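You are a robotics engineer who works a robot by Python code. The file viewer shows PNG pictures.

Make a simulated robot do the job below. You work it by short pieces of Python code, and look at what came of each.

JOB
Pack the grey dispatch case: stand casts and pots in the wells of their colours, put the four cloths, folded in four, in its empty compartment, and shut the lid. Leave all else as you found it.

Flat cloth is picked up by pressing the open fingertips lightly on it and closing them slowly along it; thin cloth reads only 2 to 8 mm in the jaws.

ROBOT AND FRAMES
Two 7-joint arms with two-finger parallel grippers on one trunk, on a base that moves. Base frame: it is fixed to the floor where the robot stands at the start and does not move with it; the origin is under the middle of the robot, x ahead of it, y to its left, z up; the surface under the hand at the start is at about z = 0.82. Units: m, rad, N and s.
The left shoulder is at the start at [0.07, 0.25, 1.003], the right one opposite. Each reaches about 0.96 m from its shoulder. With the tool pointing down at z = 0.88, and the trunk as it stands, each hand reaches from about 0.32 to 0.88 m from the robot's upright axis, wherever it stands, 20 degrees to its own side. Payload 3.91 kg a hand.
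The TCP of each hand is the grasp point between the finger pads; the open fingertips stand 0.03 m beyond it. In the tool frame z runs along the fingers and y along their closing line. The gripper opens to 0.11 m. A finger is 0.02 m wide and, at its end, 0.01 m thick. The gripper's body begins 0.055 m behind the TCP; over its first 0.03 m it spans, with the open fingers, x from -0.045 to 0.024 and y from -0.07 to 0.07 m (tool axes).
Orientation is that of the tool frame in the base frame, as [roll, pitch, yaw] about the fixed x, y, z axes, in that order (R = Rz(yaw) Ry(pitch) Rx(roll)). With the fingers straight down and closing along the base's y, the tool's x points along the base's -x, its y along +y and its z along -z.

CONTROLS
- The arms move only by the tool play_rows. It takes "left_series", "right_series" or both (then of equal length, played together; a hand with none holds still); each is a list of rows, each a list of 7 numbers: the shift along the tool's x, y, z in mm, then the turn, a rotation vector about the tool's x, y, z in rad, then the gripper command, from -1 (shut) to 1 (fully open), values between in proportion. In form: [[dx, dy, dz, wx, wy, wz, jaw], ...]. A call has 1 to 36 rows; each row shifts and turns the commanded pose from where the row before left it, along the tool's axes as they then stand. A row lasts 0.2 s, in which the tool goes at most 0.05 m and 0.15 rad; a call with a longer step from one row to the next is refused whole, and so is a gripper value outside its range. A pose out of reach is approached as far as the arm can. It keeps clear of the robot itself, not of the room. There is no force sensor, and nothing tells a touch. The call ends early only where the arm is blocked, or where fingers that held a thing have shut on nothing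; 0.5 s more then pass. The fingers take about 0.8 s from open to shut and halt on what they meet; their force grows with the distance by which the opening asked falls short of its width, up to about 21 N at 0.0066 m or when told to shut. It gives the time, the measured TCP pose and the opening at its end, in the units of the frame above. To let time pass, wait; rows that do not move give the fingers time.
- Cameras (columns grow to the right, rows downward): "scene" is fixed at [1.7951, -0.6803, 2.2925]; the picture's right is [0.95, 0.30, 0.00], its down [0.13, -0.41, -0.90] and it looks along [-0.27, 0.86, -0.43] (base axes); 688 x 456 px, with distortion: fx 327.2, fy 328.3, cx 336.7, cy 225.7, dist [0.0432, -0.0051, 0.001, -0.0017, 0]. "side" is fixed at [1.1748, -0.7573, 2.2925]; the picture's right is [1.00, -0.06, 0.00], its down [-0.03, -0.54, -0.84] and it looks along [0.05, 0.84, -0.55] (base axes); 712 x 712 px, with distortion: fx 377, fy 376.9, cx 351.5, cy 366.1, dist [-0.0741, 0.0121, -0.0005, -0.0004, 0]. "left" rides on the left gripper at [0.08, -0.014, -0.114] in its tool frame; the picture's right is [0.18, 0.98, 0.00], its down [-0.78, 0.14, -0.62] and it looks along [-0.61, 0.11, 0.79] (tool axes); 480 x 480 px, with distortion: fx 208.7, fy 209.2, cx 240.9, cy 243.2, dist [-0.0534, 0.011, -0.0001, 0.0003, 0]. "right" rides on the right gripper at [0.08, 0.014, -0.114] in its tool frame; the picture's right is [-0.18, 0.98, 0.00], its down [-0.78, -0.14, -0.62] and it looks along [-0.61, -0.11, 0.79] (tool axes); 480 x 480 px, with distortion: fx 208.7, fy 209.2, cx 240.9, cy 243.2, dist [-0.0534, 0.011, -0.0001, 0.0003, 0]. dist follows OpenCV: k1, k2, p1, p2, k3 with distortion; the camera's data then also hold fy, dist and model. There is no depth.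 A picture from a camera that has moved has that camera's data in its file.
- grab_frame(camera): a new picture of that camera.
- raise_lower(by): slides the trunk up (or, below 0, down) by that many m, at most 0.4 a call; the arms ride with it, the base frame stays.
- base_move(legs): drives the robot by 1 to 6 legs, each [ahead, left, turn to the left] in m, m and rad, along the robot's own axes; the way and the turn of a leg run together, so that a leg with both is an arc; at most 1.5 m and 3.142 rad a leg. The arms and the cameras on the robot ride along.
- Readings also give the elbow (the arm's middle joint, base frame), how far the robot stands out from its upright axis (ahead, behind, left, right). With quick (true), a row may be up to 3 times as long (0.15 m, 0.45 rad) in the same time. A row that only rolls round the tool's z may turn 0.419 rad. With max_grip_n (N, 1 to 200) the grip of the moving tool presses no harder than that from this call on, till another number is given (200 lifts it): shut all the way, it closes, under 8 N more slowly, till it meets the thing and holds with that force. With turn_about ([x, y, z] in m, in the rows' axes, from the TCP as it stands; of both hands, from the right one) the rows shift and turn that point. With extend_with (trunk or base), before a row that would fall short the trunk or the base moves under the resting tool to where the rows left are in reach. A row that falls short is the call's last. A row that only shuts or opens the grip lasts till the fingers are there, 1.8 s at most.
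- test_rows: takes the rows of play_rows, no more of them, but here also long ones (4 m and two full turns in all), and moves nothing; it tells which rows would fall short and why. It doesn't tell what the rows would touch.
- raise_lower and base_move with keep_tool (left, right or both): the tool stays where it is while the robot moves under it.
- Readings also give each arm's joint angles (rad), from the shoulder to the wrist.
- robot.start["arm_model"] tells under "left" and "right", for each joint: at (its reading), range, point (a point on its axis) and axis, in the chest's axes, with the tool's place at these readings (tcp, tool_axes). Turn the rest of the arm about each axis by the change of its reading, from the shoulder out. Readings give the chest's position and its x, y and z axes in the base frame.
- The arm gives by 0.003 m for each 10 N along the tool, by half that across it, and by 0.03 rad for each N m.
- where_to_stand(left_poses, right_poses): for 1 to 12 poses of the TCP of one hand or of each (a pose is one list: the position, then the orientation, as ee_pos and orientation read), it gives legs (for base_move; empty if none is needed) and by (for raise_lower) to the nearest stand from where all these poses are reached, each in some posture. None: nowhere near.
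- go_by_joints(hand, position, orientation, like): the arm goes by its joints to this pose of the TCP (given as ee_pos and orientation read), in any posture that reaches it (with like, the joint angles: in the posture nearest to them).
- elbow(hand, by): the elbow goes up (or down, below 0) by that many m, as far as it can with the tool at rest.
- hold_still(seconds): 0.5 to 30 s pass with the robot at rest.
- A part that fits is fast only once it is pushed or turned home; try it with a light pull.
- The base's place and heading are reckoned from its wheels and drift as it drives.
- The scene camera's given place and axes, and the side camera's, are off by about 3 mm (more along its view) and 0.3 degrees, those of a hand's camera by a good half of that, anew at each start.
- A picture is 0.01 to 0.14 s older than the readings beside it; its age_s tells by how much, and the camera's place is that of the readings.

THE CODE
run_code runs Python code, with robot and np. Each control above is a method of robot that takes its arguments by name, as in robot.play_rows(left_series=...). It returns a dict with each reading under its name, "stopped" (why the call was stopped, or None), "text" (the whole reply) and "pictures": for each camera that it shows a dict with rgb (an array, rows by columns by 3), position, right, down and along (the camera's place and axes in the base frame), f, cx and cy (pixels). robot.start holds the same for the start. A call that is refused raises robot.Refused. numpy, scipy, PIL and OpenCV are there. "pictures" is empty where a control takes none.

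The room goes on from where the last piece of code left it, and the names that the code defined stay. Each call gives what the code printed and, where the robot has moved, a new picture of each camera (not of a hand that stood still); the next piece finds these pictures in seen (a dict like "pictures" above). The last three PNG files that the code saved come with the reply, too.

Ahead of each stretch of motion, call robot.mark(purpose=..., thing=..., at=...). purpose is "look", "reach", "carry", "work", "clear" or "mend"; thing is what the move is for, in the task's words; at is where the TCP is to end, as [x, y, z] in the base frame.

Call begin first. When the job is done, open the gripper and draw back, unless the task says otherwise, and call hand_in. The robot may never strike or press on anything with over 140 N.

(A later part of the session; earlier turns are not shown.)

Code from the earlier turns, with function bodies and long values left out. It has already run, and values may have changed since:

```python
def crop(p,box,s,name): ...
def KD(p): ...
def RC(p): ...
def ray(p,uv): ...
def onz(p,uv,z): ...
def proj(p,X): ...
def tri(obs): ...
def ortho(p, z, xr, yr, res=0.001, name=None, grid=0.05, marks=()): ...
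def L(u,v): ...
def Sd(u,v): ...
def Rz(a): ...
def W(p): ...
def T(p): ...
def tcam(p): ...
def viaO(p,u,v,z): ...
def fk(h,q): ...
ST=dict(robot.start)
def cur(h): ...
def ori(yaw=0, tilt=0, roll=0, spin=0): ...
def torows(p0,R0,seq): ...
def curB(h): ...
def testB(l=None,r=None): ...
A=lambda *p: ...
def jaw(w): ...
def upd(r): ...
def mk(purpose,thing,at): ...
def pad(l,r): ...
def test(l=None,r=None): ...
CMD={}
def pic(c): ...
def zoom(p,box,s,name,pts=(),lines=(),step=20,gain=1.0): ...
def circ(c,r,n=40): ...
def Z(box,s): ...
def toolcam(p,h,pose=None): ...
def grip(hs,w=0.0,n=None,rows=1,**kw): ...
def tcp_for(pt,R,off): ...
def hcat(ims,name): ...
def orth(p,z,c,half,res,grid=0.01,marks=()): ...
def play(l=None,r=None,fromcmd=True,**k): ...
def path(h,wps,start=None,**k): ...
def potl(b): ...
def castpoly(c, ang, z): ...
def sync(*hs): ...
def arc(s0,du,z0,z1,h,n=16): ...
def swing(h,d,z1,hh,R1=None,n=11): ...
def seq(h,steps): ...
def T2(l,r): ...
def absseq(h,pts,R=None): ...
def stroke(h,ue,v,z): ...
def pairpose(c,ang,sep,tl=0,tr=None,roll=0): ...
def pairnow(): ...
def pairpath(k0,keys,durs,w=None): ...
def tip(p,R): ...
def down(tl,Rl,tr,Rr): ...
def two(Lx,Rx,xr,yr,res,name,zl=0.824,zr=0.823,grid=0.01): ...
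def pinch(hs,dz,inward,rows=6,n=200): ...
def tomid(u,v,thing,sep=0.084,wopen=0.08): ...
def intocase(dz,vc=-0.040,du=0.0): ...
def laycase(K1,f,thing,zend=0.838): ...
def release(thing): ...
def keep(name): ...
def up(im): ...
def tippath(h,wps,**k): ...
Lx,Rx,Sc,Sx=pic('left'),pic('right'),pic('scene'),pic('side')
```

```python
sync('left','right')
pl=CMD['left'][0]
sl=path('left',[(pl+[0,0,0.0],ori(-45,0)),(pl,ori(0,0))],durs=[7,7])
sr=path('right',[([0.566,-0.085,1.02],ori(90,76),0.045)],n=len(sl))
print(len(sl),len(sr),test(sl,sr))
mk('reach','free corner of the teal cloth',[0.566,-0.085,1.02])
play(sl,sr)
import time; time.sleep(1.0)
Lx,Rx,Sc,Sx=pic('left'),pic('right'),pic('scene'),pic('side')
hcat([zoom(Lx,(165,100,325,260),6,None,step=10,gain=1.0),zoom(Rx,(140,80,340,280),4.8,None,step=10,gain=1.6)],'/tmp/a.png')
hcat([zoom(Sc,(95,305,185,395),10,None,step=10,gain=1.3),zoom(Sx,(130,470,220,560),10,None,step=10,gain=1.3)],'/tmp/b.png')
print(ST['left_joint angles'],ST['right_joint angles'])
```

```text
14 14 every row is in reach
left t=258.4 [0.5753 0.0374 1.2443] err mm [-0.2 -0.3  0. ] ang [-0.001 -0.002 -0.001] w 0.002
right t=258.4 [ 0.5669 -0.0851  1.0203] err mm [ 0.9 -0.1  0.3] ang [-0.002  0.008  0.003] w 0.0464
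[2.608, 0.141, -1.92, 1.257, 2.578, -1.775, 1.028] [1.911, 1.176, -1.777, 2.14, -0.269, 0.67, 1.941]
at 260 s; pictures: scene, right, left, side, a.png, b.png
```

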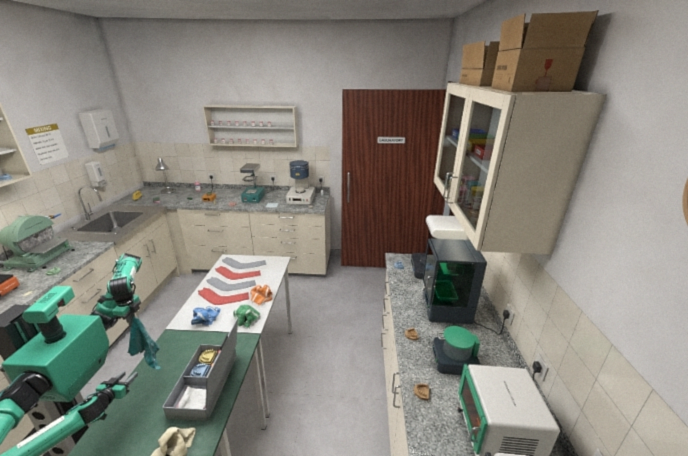

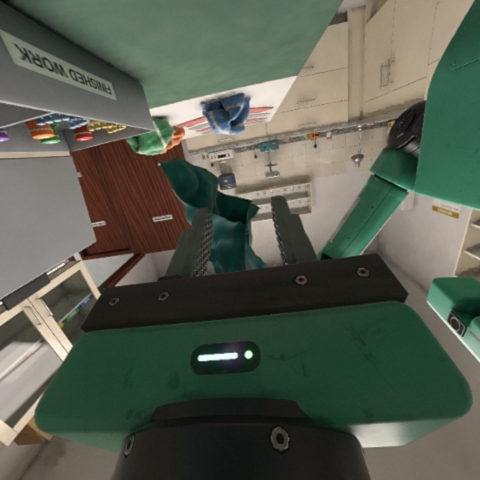

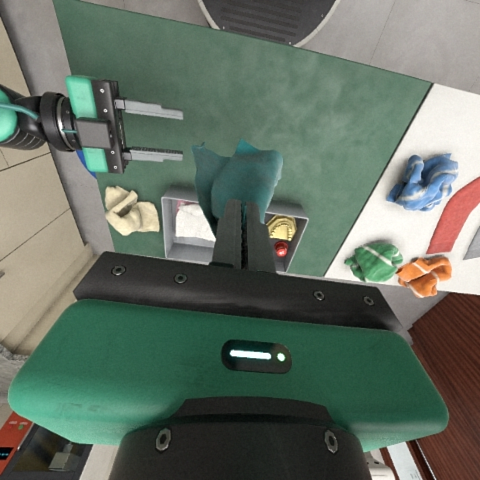

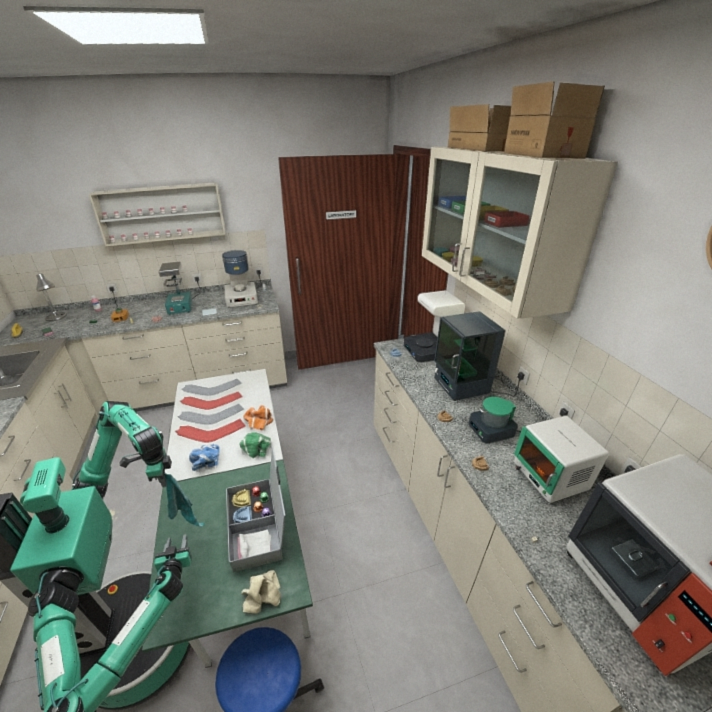

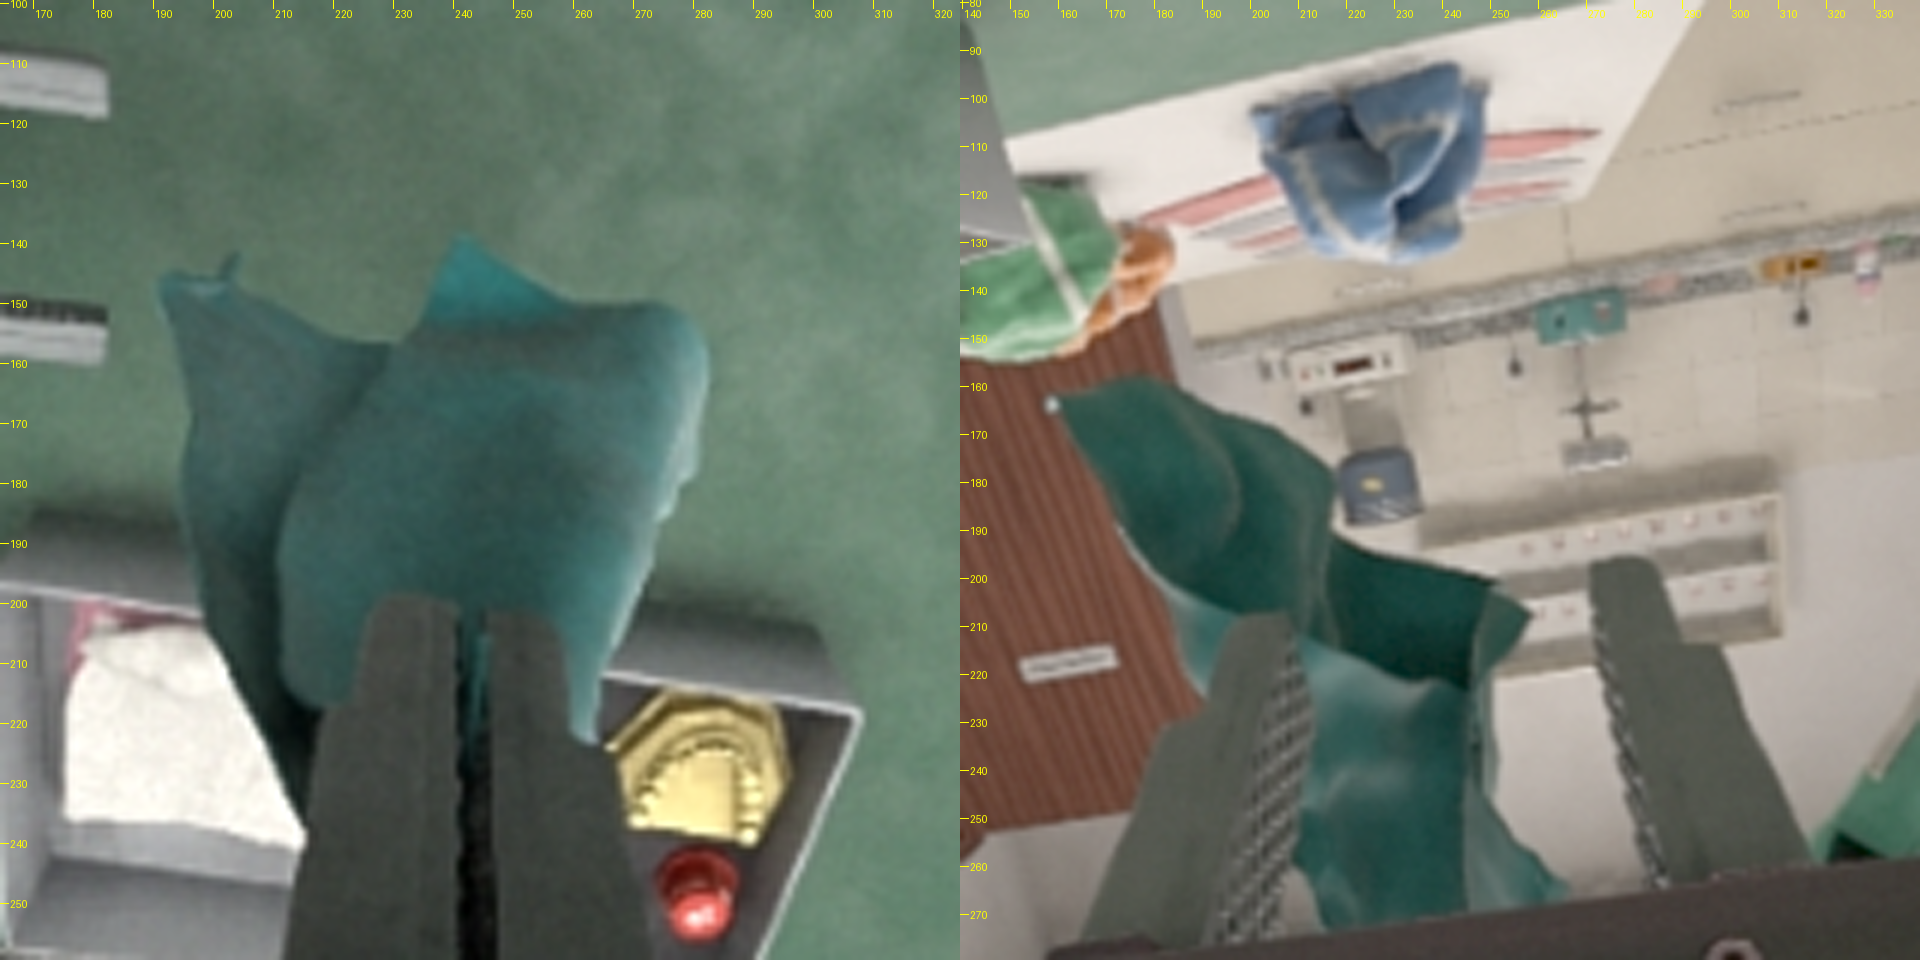

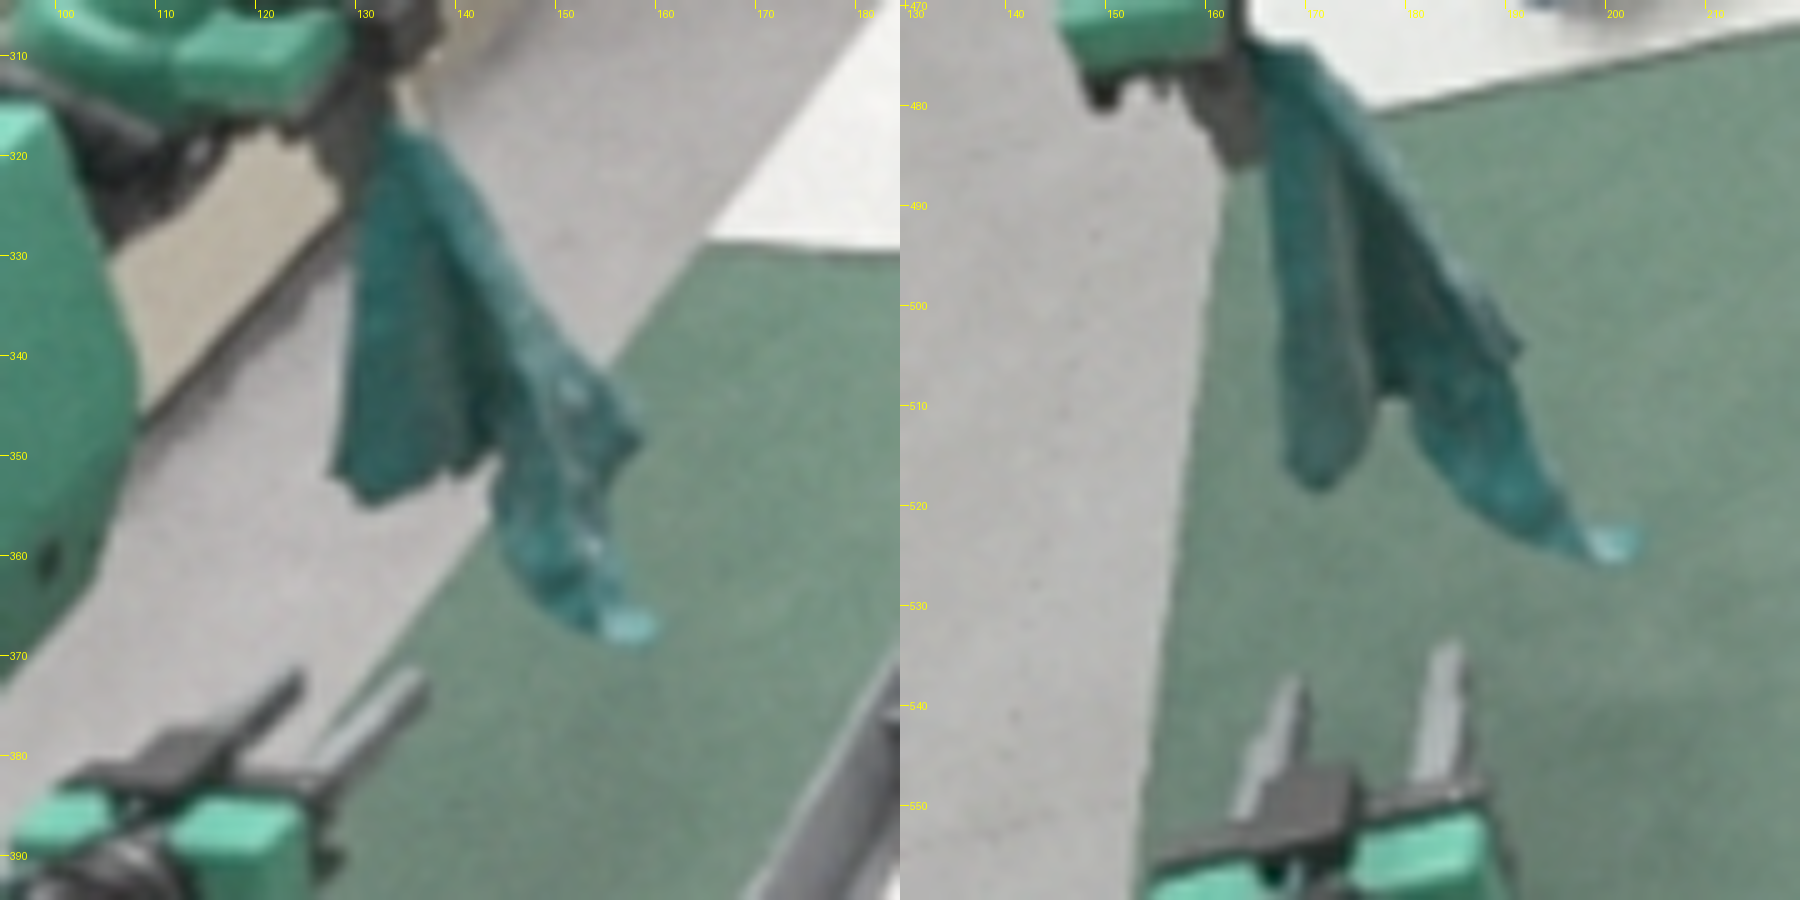

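```python
B,res=tri([(Lx,(241,138.5)),(Rx,(258.5,207))]); print(B,res,proj(Sc,B),proj(Sx,B))
print(tri([(Lx,(241,138.5)),(Rx,(258.5,207)),(Sc,(127.5,351.5))]))
print('edge to A',tri([(Lx,(235,151)),(Rx,(248,220))]))
print('edge to C',tri([(Lx,(257,150)),(Rx,(250,200))]))
print('C',tri([(Rx,(158.5,163)),(Sc,(159,368)),(Sx,(202,524))]))
print('flap low',tri([(Sc,(131.5,355)),(Sx,(171.5,518.5))]))
print('far fold',tri([(Sc,(159,348)),(Sx,(191.5,504.5))]))
Lx0,Rx0=Lx,Rx
hcat([zoom(Rx,(200,170,290,280),9,None,step=10,gain=2.0),zoom(Lx,(200,120,290,230),9,None,step=10,gain=1.3)],'/tmp/a.png')
```

```text
[0.55545319 0.03356979 1.03562073] [array([ 0.4, -2. ]), array([-2.1,  0.8])] [138.6907226  355.48200677] [172.97363245 514.09215864]
(array([0.5411754 , 0.03061838, 1.05377716]), [array([  0.2, -11.2]), array([11.8, 13.8]), array([6.9, 1.5])])
edge to A (array([0.57048662, 0.02795483, 1.04813442]), [array([ 0.6, -2. ]), array([-2.1,  1. ])])
edge to C (array([0.56631233, 0.05998224, 1.03157473]), [array([ 0.7, -2.7]), array([-2.7,  1.1])])
C (array([0.64913527, 0.01759857, 0.96688425]), [array([2.1, 1.7]), array([0.1, 1.5]), array([-0.3, -1.2])])
flap low (array([ 0.56943325, -0.02229204,  1.0907223 ]), [array([-0.7,  1.5]), array([ 0. , -1.8])])
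far fold (array([0.62072234, 0.08096101, 1.02586881]), [array([-0.7,  1.8]), array([-0. , -2.2])])
at 260 s; pictures: a.png
```

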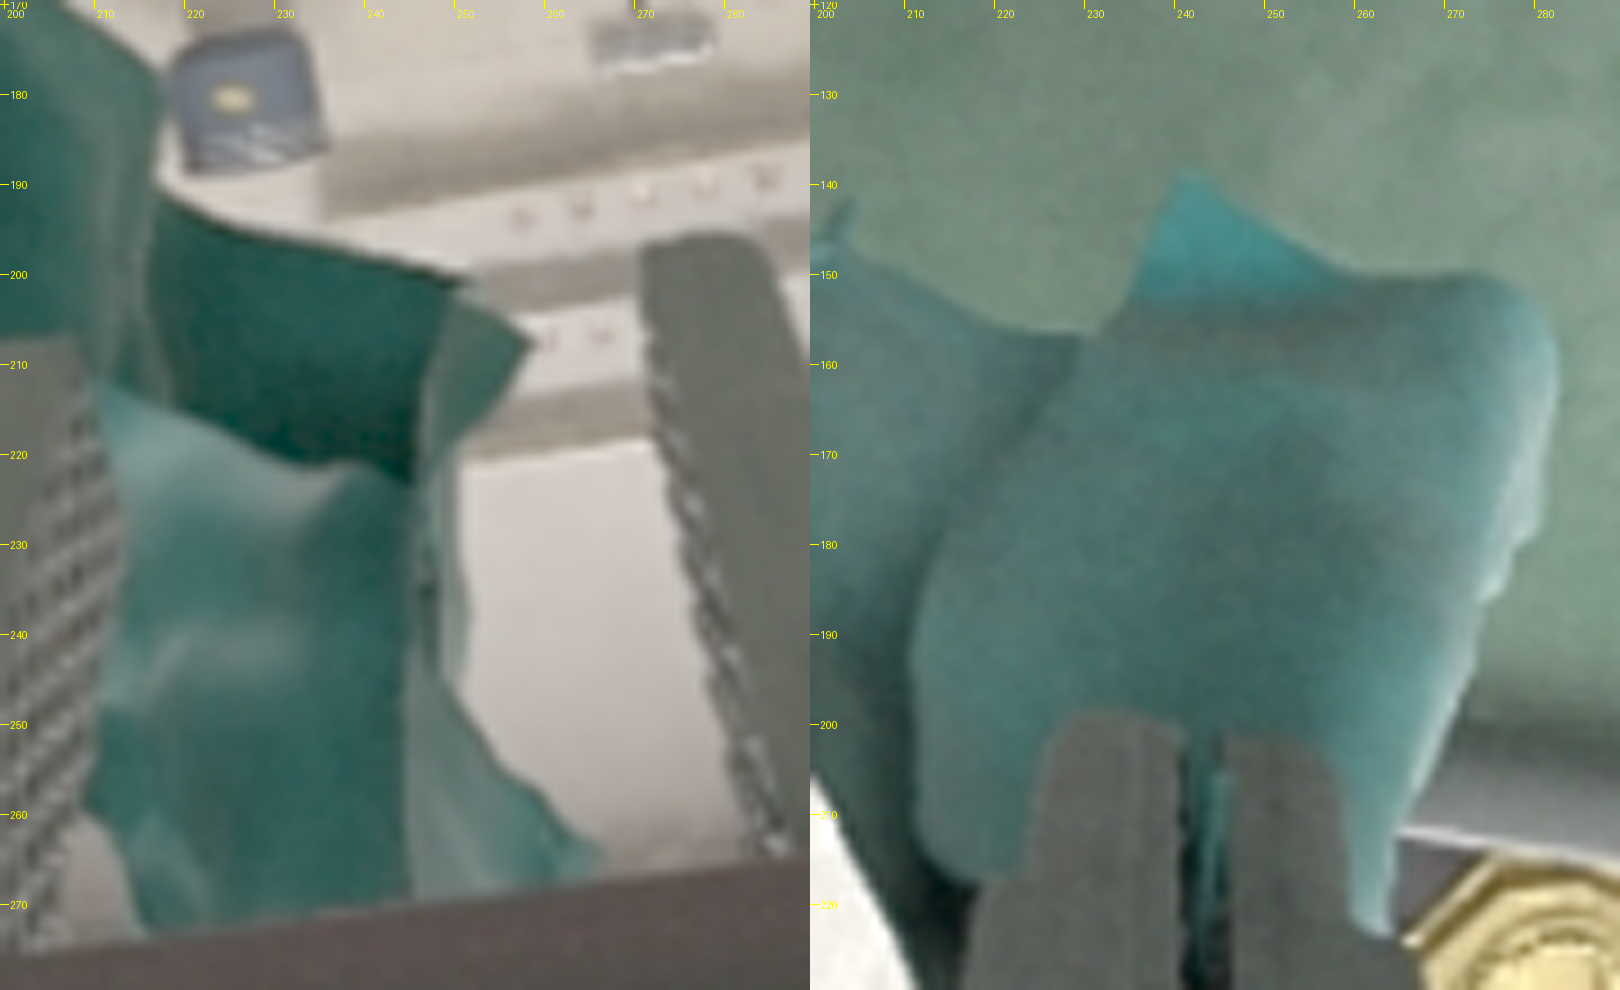

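```python
print(tri([(Lx,(204,141.5)),(Rx,(266,265)),(Sc,(127.5,351.5))]))
print(tri([(Lx,(204,141.5)),(Rx,(266,265))]))
print(tri([(Lx,(191,147)),(Sc,(131.5,355)),(Sx,(171.5,518.5))]))
X=tri([(Lx,(191,147)),(Sc,(131.5,355)),(Sx,(171.5,518.5))])[0]; print(proj(Rx,X))
print(proj(Lx,[0.649,0.0176,0.967]),proj(Lx,[0.62,0.08,1.026]))
tl=cur('left')[0]
hcat([zoom(Sc,(115,305,170,375),13,None,step=10,gain=1.5,pts=[tl,tl-[0,0,.03],B]),zoom(Sx,(150,465,210,535),13,None,step=10,gain=1.5,pts=[tl,tl-[0,0,.03],B])],'/tmp/b.png')
```

```text
(array([ 0.55252161, -0.00700971,  1.09991139]), [array([ 2.9, -2.9]), array([2.4, 5.3]), array([1.4, 0.7])])
(array([ 0.55626081, -0.01083726,  1.09091159]), [array([ 0.4, -1.8]), array([-1.7,  0.8])])
(array([ 0.56908022, -0.02426179,  1.09186615]), [array([1.4, 2.1]), array([-1.1,  1.7]), array([-0.2, -1.5])])
[253.33818403 274.53982275]
[224.52830571 179.55104729] [262.08101653 182.55479321]
at 260 s; pictures: b.png
```

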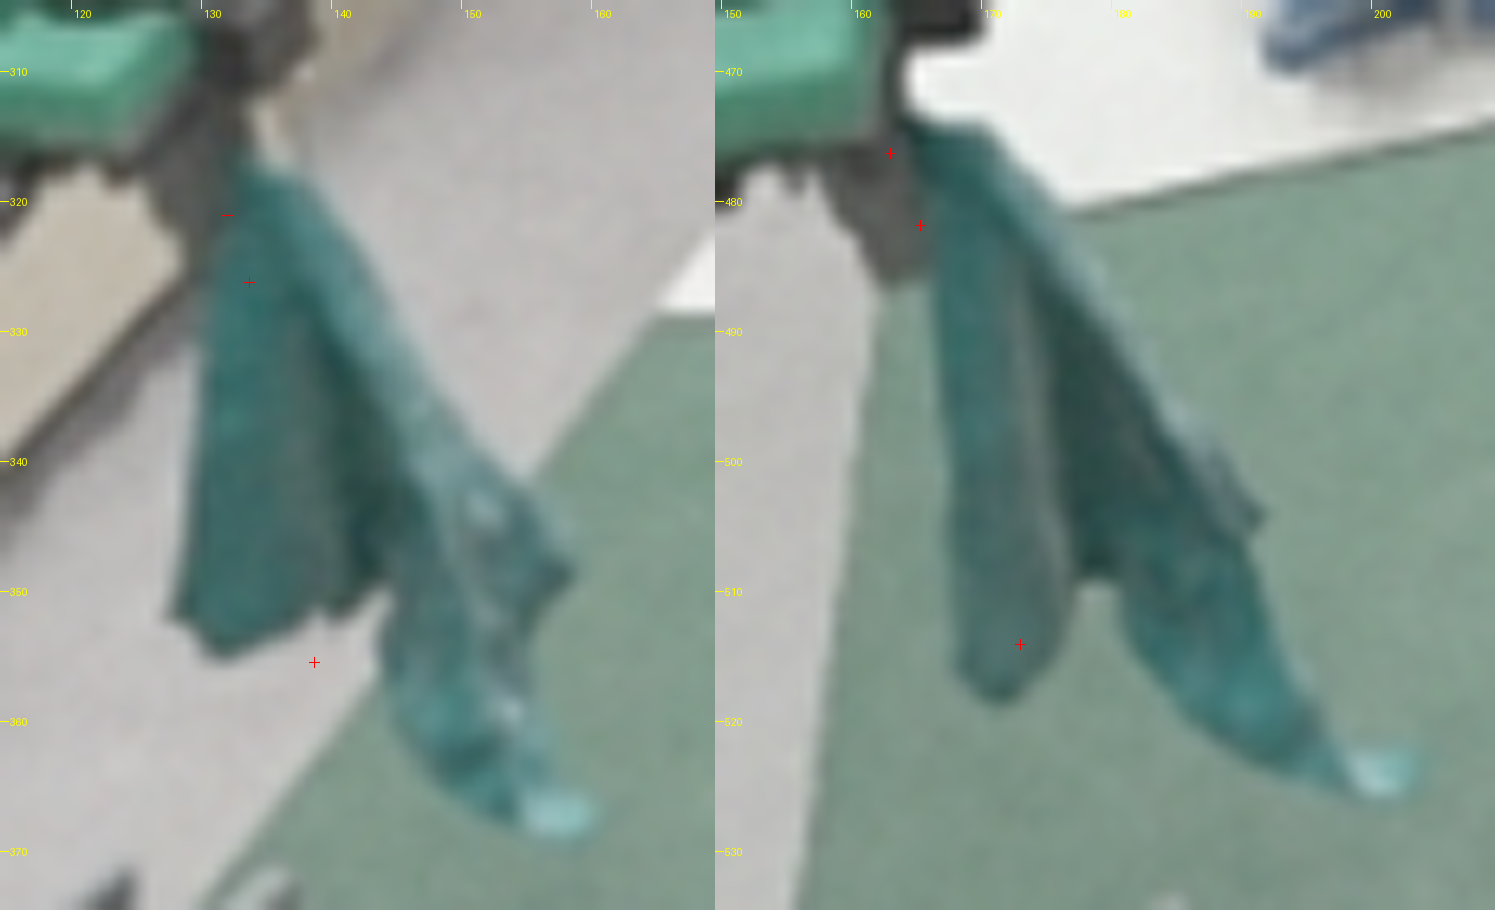

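```python
sr=path('right',[([0.563,-0.085,1.108],ori(90,80),0.045)],v=0.025)
mk('reach','free corner of the teal cloth',[0.563,-0.085,1.108])
play(None,sr)
Lx,Rx,Sc,Sx=pic('left'),pic('right'),pic('scene'),pic('side')
D=np.array([0.556,-0.011,1.091])
hcat([zoom(Rx,(150,70,320,280),4.6,None,step=10,gain=1.8,pts=[B,D,[0.569,-0.024,1.092]]),zoom(Lx,(165,100,325,260),6,None,step=10,gain=1.2)],'/tmp/a.png')
```

```text
right t=261.2 [ 0.564  -0.0851  1.1087] err mm [ 1.  -0.1  0.7] ang [0.002 0.002 0.001] w 0.0464
at 262 s; pictures: scene, right, side, a.png
```

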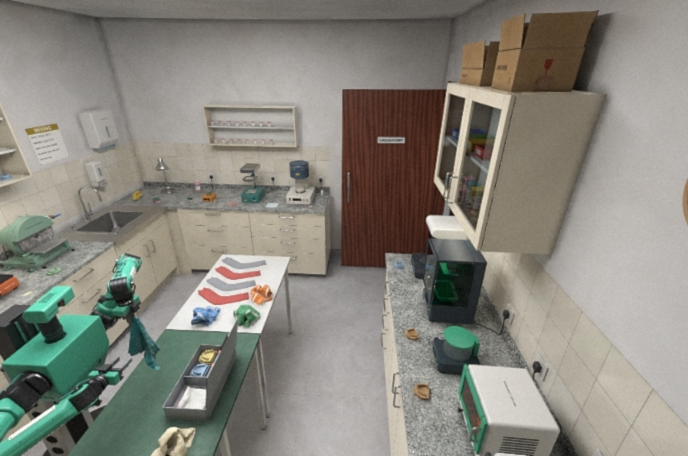

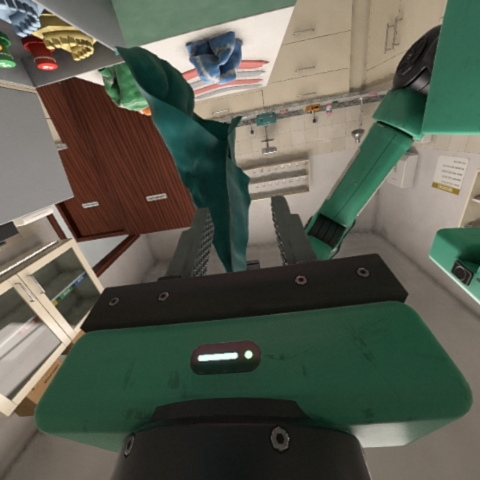

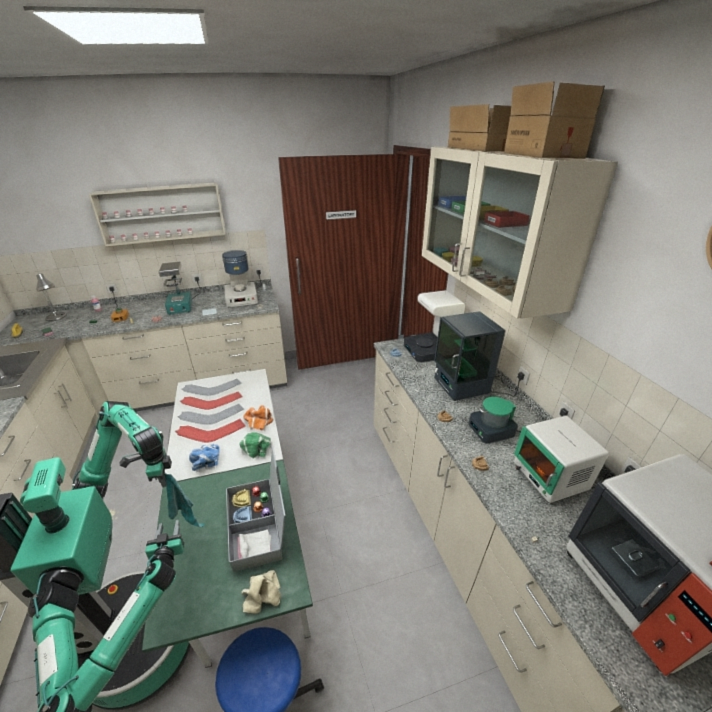

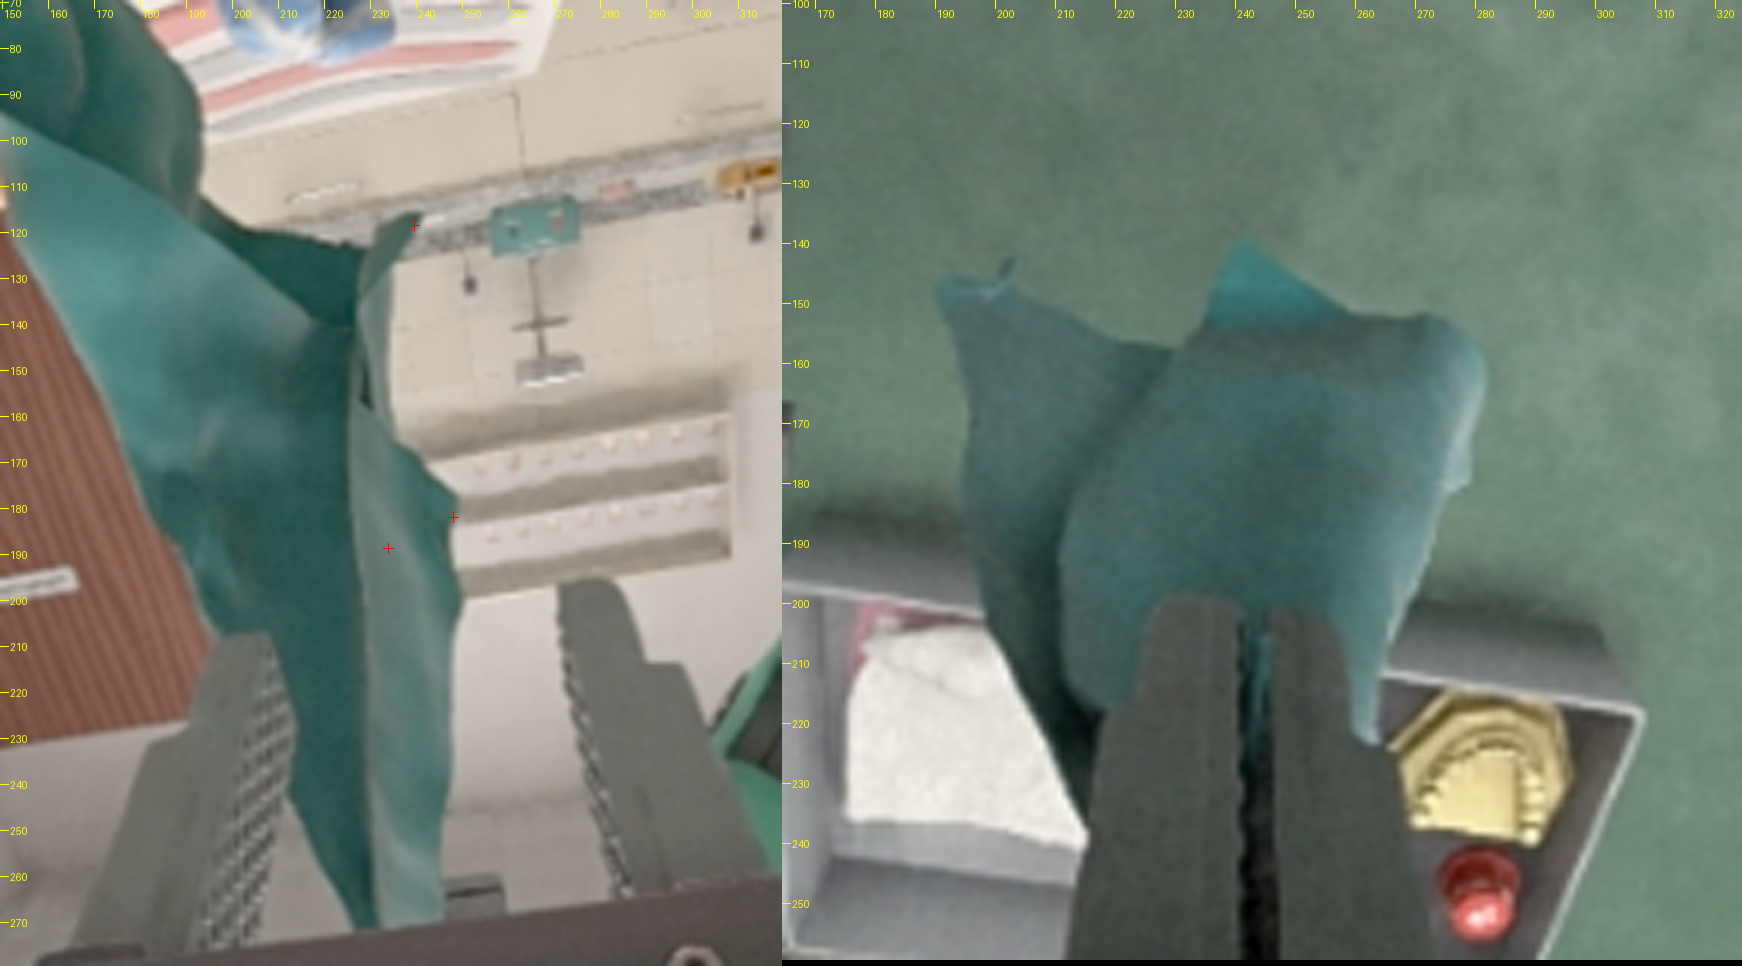

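```python
def epi(p,uv,d0=0.1,d1=0.5):
    d=ray(p,uv); return [p['position']+d*t for t in np.linspace(d0,d1,30)]
print(tri([(Lx,(203,142)),(Rx,(249,177))]),tri([(Rx0,(266,265)),(Rx,(249,177))]))
print(tri([(Lx,(190,147)),(Rx,(250,200))]))
print(tri([(Lx,(241.5,139)),(Rx,(241.5,115.5))]),tri([(Rx0,(258.5,207)),(Rx,(241.5,115.5))]))
ls=[epi(Lx,q) for q in [(190,147),(203,142),(203,149),(196,168),(197,200),(218,156)]]
hcat([zoom(Rx,(205,130,275,275),6.5,None,step=10,gain=1.8,lines=ls),zoom(Rx,(205,130,275,275),6.5,None,step=10,gain=1.3),zoom(Lx,(180,130,240,230),9.4,None,step=10,gain=1.2)],'/tmp/a.png')
```

```text
(array([ 0.55707039, -0.01254477,  1.08714121]), [array([ 0.4, -2.5]), array([-2.8,  1.3])]) (array([ 0.55418078, -0.0195778 ,  1.08512357]), [array([ 0., -0.]), array([-0.,  0.])])
(array([ 0.55980447, -0.02407212,  1.10579424]), [array([ 0.7, -3.2]), array([-3.4,  1.8])])
(array([0.55596427, 0.03432851, 1.03374214]), [array([ 0.4, -2.3]), array([-2.7,  1.2])]) (array([0.55289104, 0.02780114, 1.03360595]), [array([-0.,  0.]), array([ 0., -0.])])
at 262 s; pictures: a.png
```

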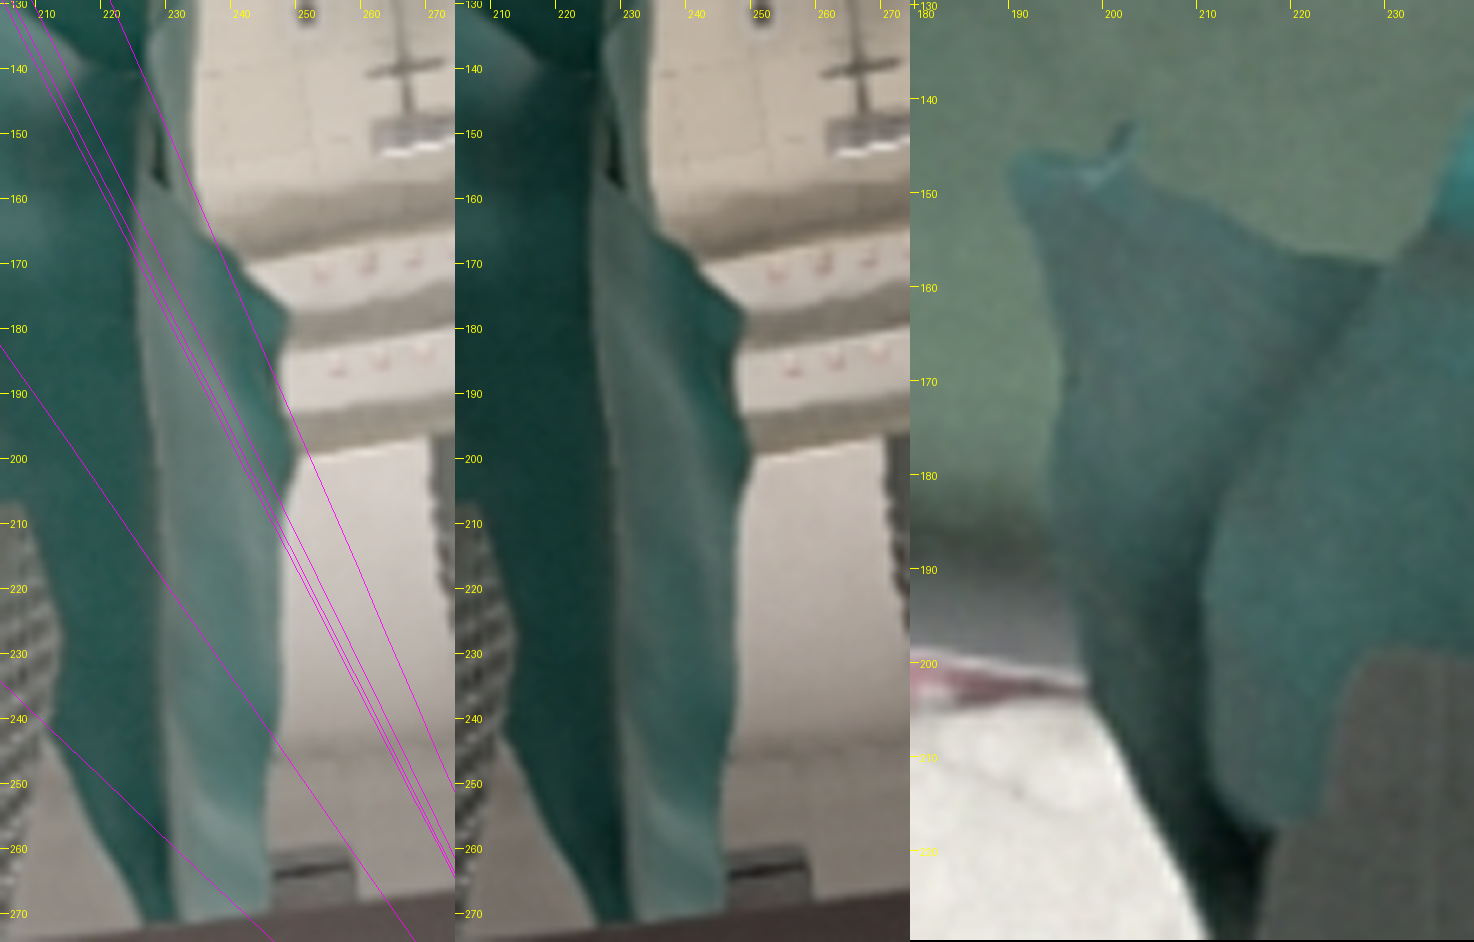

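```python
print(onz(Lx,(222,168),1.10),onz(Lx,(211,195),1.15), tri([(Rx0,(249,245)),(Rx,(233,163))]))
R_=ori(90,80)
sr=tippath('right',[([0.5585,-0.009,1.098],R_,0.036)],v=0.015)
mk('reach','free corner of the teal cloth',sr[-1][0])
play(None,sr)
Lx,Rx=pic('left'),pic('right')
hcat([zoom(Rx,(170,110,320,280),5.6,None,step=10,gain=1.6),zoom(Lx,(150,100,310,260),6,None,step=10,gain=1.2)],'/tmp/a.png')
```

```text
[0.58293568 0.01414382 1.1       ] [0.59688787 0.00765116 1.15      ] (array([0.57005544, 0.01612274, 1.07499361]), [array([ 0.9, -0.2]), array([-1. ,  0.2])])
right t=263.0 [ 0.5601 -0.0392  1.1029] err mm [ 1.6 -0.7 -0.3] ang [-0.003  0.004  0.002] w 0.0364
at 263 s; pictures: scene, right, side, a.png
```

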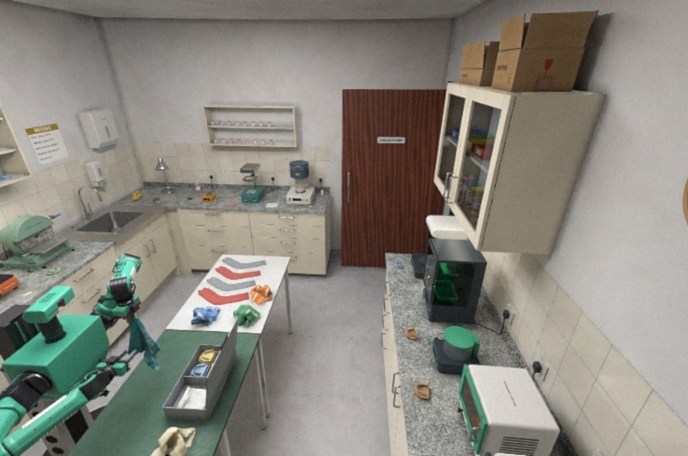

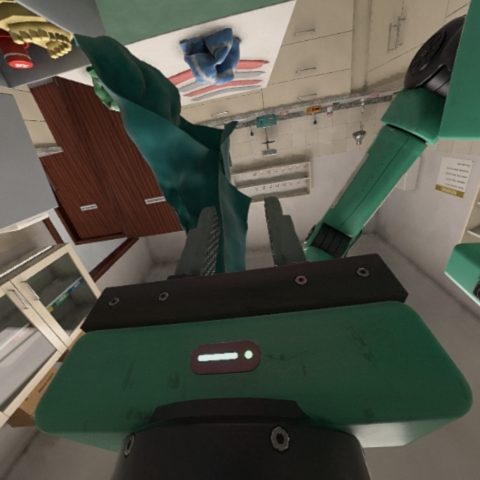

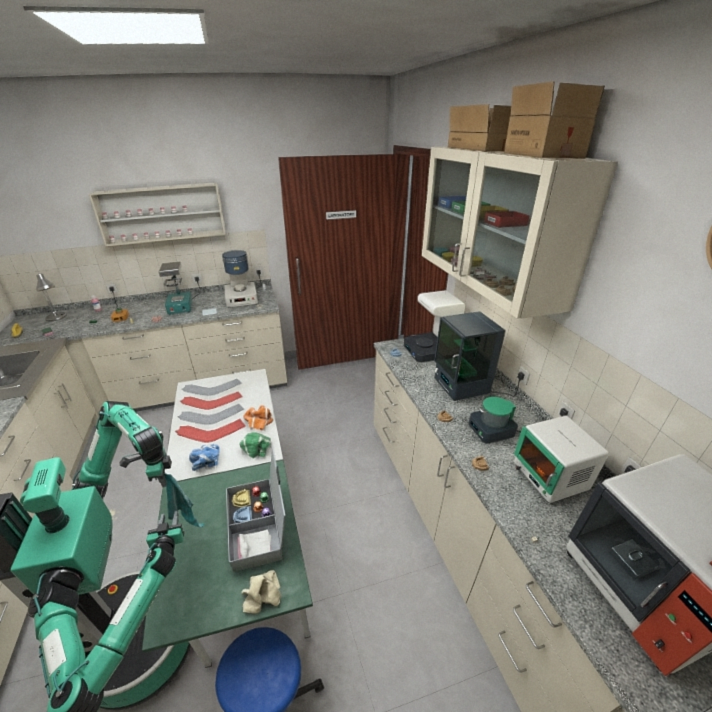

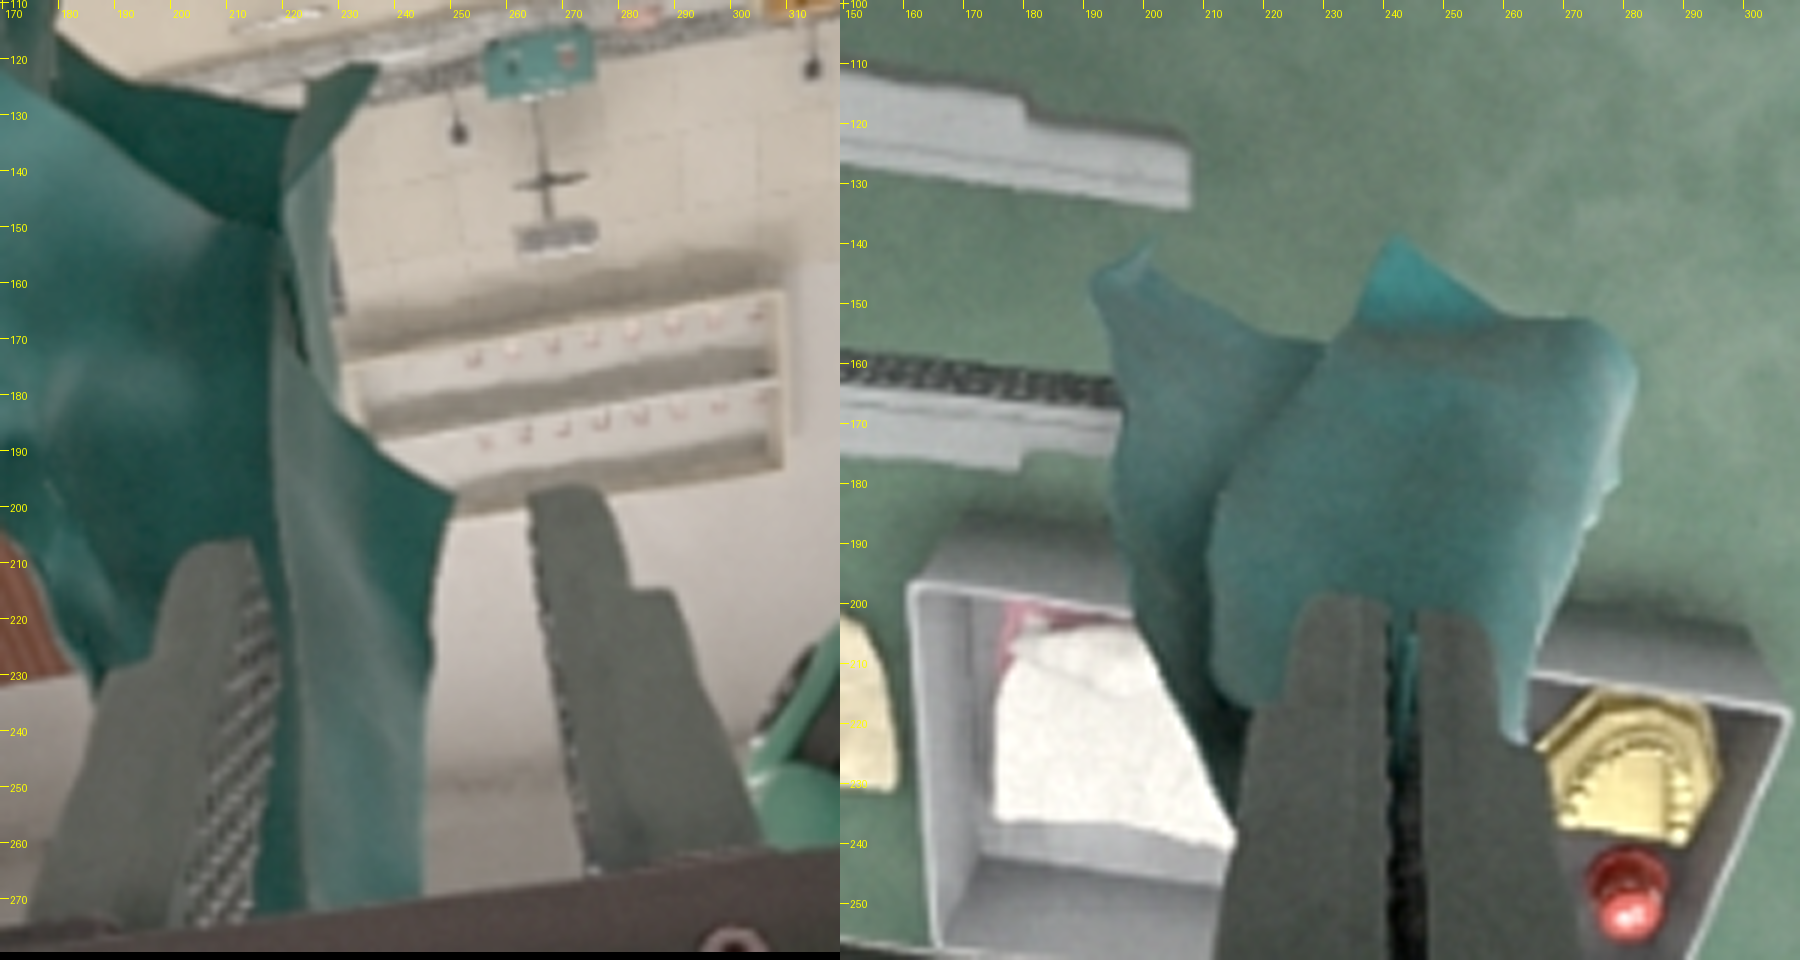

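```python
p,R=CMD['right']
play(None,[(p+[-0.001,0.004,-0.002],R,0.02),(p+[-0.001,0.005,-0.002],R,0.0),(p+[-0.001,0.005,-0.002],R,0.0)],check=False,max_grip_n=200)
assert 0.0008<ST['right_gripper_width']<0.006
sr=tippath('right',[([0.615,-0.045,1.115],ori(130,42)),([0.672,-0.06,1.125],ori(180,0))],durs=[9,9])
sl=tippath('left',[([0.535,-0.005,1.175],ori(0,0)),([0.482,-0.055,1.115],ori(0,0))],durs=[9,9],n=len(sr))
tp=lambda s:np.array([q[0]+0.02*q[1][:,2] for q in s])
print(len(sl),len(sr),np.linalg.norm(tp(sl)-tp(sr),axis=1).round(3),test(sl,sr))
mk('work','teal cloth: spread its edge between both hands',sr[-1][0])
play(sl,sr)
time.sleep(0.8)
Lx,Rx,Sc,Sx=pic('left'),pic('right'),pic('scene'),pic('side')
hcat([zoom(Lx,(120,60,360,300),4,None,step=20,gain=1.2),zoom(Rx,(120,60,360,300),4,None,step=20,gain=1.2)],'/tmp/a.png')
hcat([zoom(Sc,(80,310,200,430),7.5,None,step=10,gain=1.3),zoom(Sx,(115,480,235,600),7.5,None,step=10,gain=1.3)],'/tmp/b.png')
print(ST['left_joint angles'],ST['right_joint angles'])
```

```text
right t=263.8 [ 0.5586 -0.0332  1.1015] err mm [1.1 0.3 0.3] ang [-0.001  0.005  0.001] w 0.002
21 21 [0.135 0.131 0.126 0.121 0.116 0.113 0.111 0.11  0.111 0.113 0.116 0.12
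 0.125 0.133 0.142 0.152 0.163 0.173 0.181 0.187 0.19 ] every row is in reach
left t=269.0 [ 0.4821 -0.0549  1.1449] err mm [ 0.1  0.1 -0.1] ang [-0.002 -0.002 -0.004] w 0.002
right t=269.0 [ 0.673  -0.0601  1.1547] err mm [ 1.  -0.1 -0.3] ang [-0.002  0.005  0.004] w 0.0019
[2.508, 0.066, -1.7, 1.555, 2.501, -1.557, 1.41] [2.285, 0.424, -1.749, 1.37, -0.956, 1.824, 0.967]
at 271 s; pictures: scene, right, left, side, a.png, b.png
```

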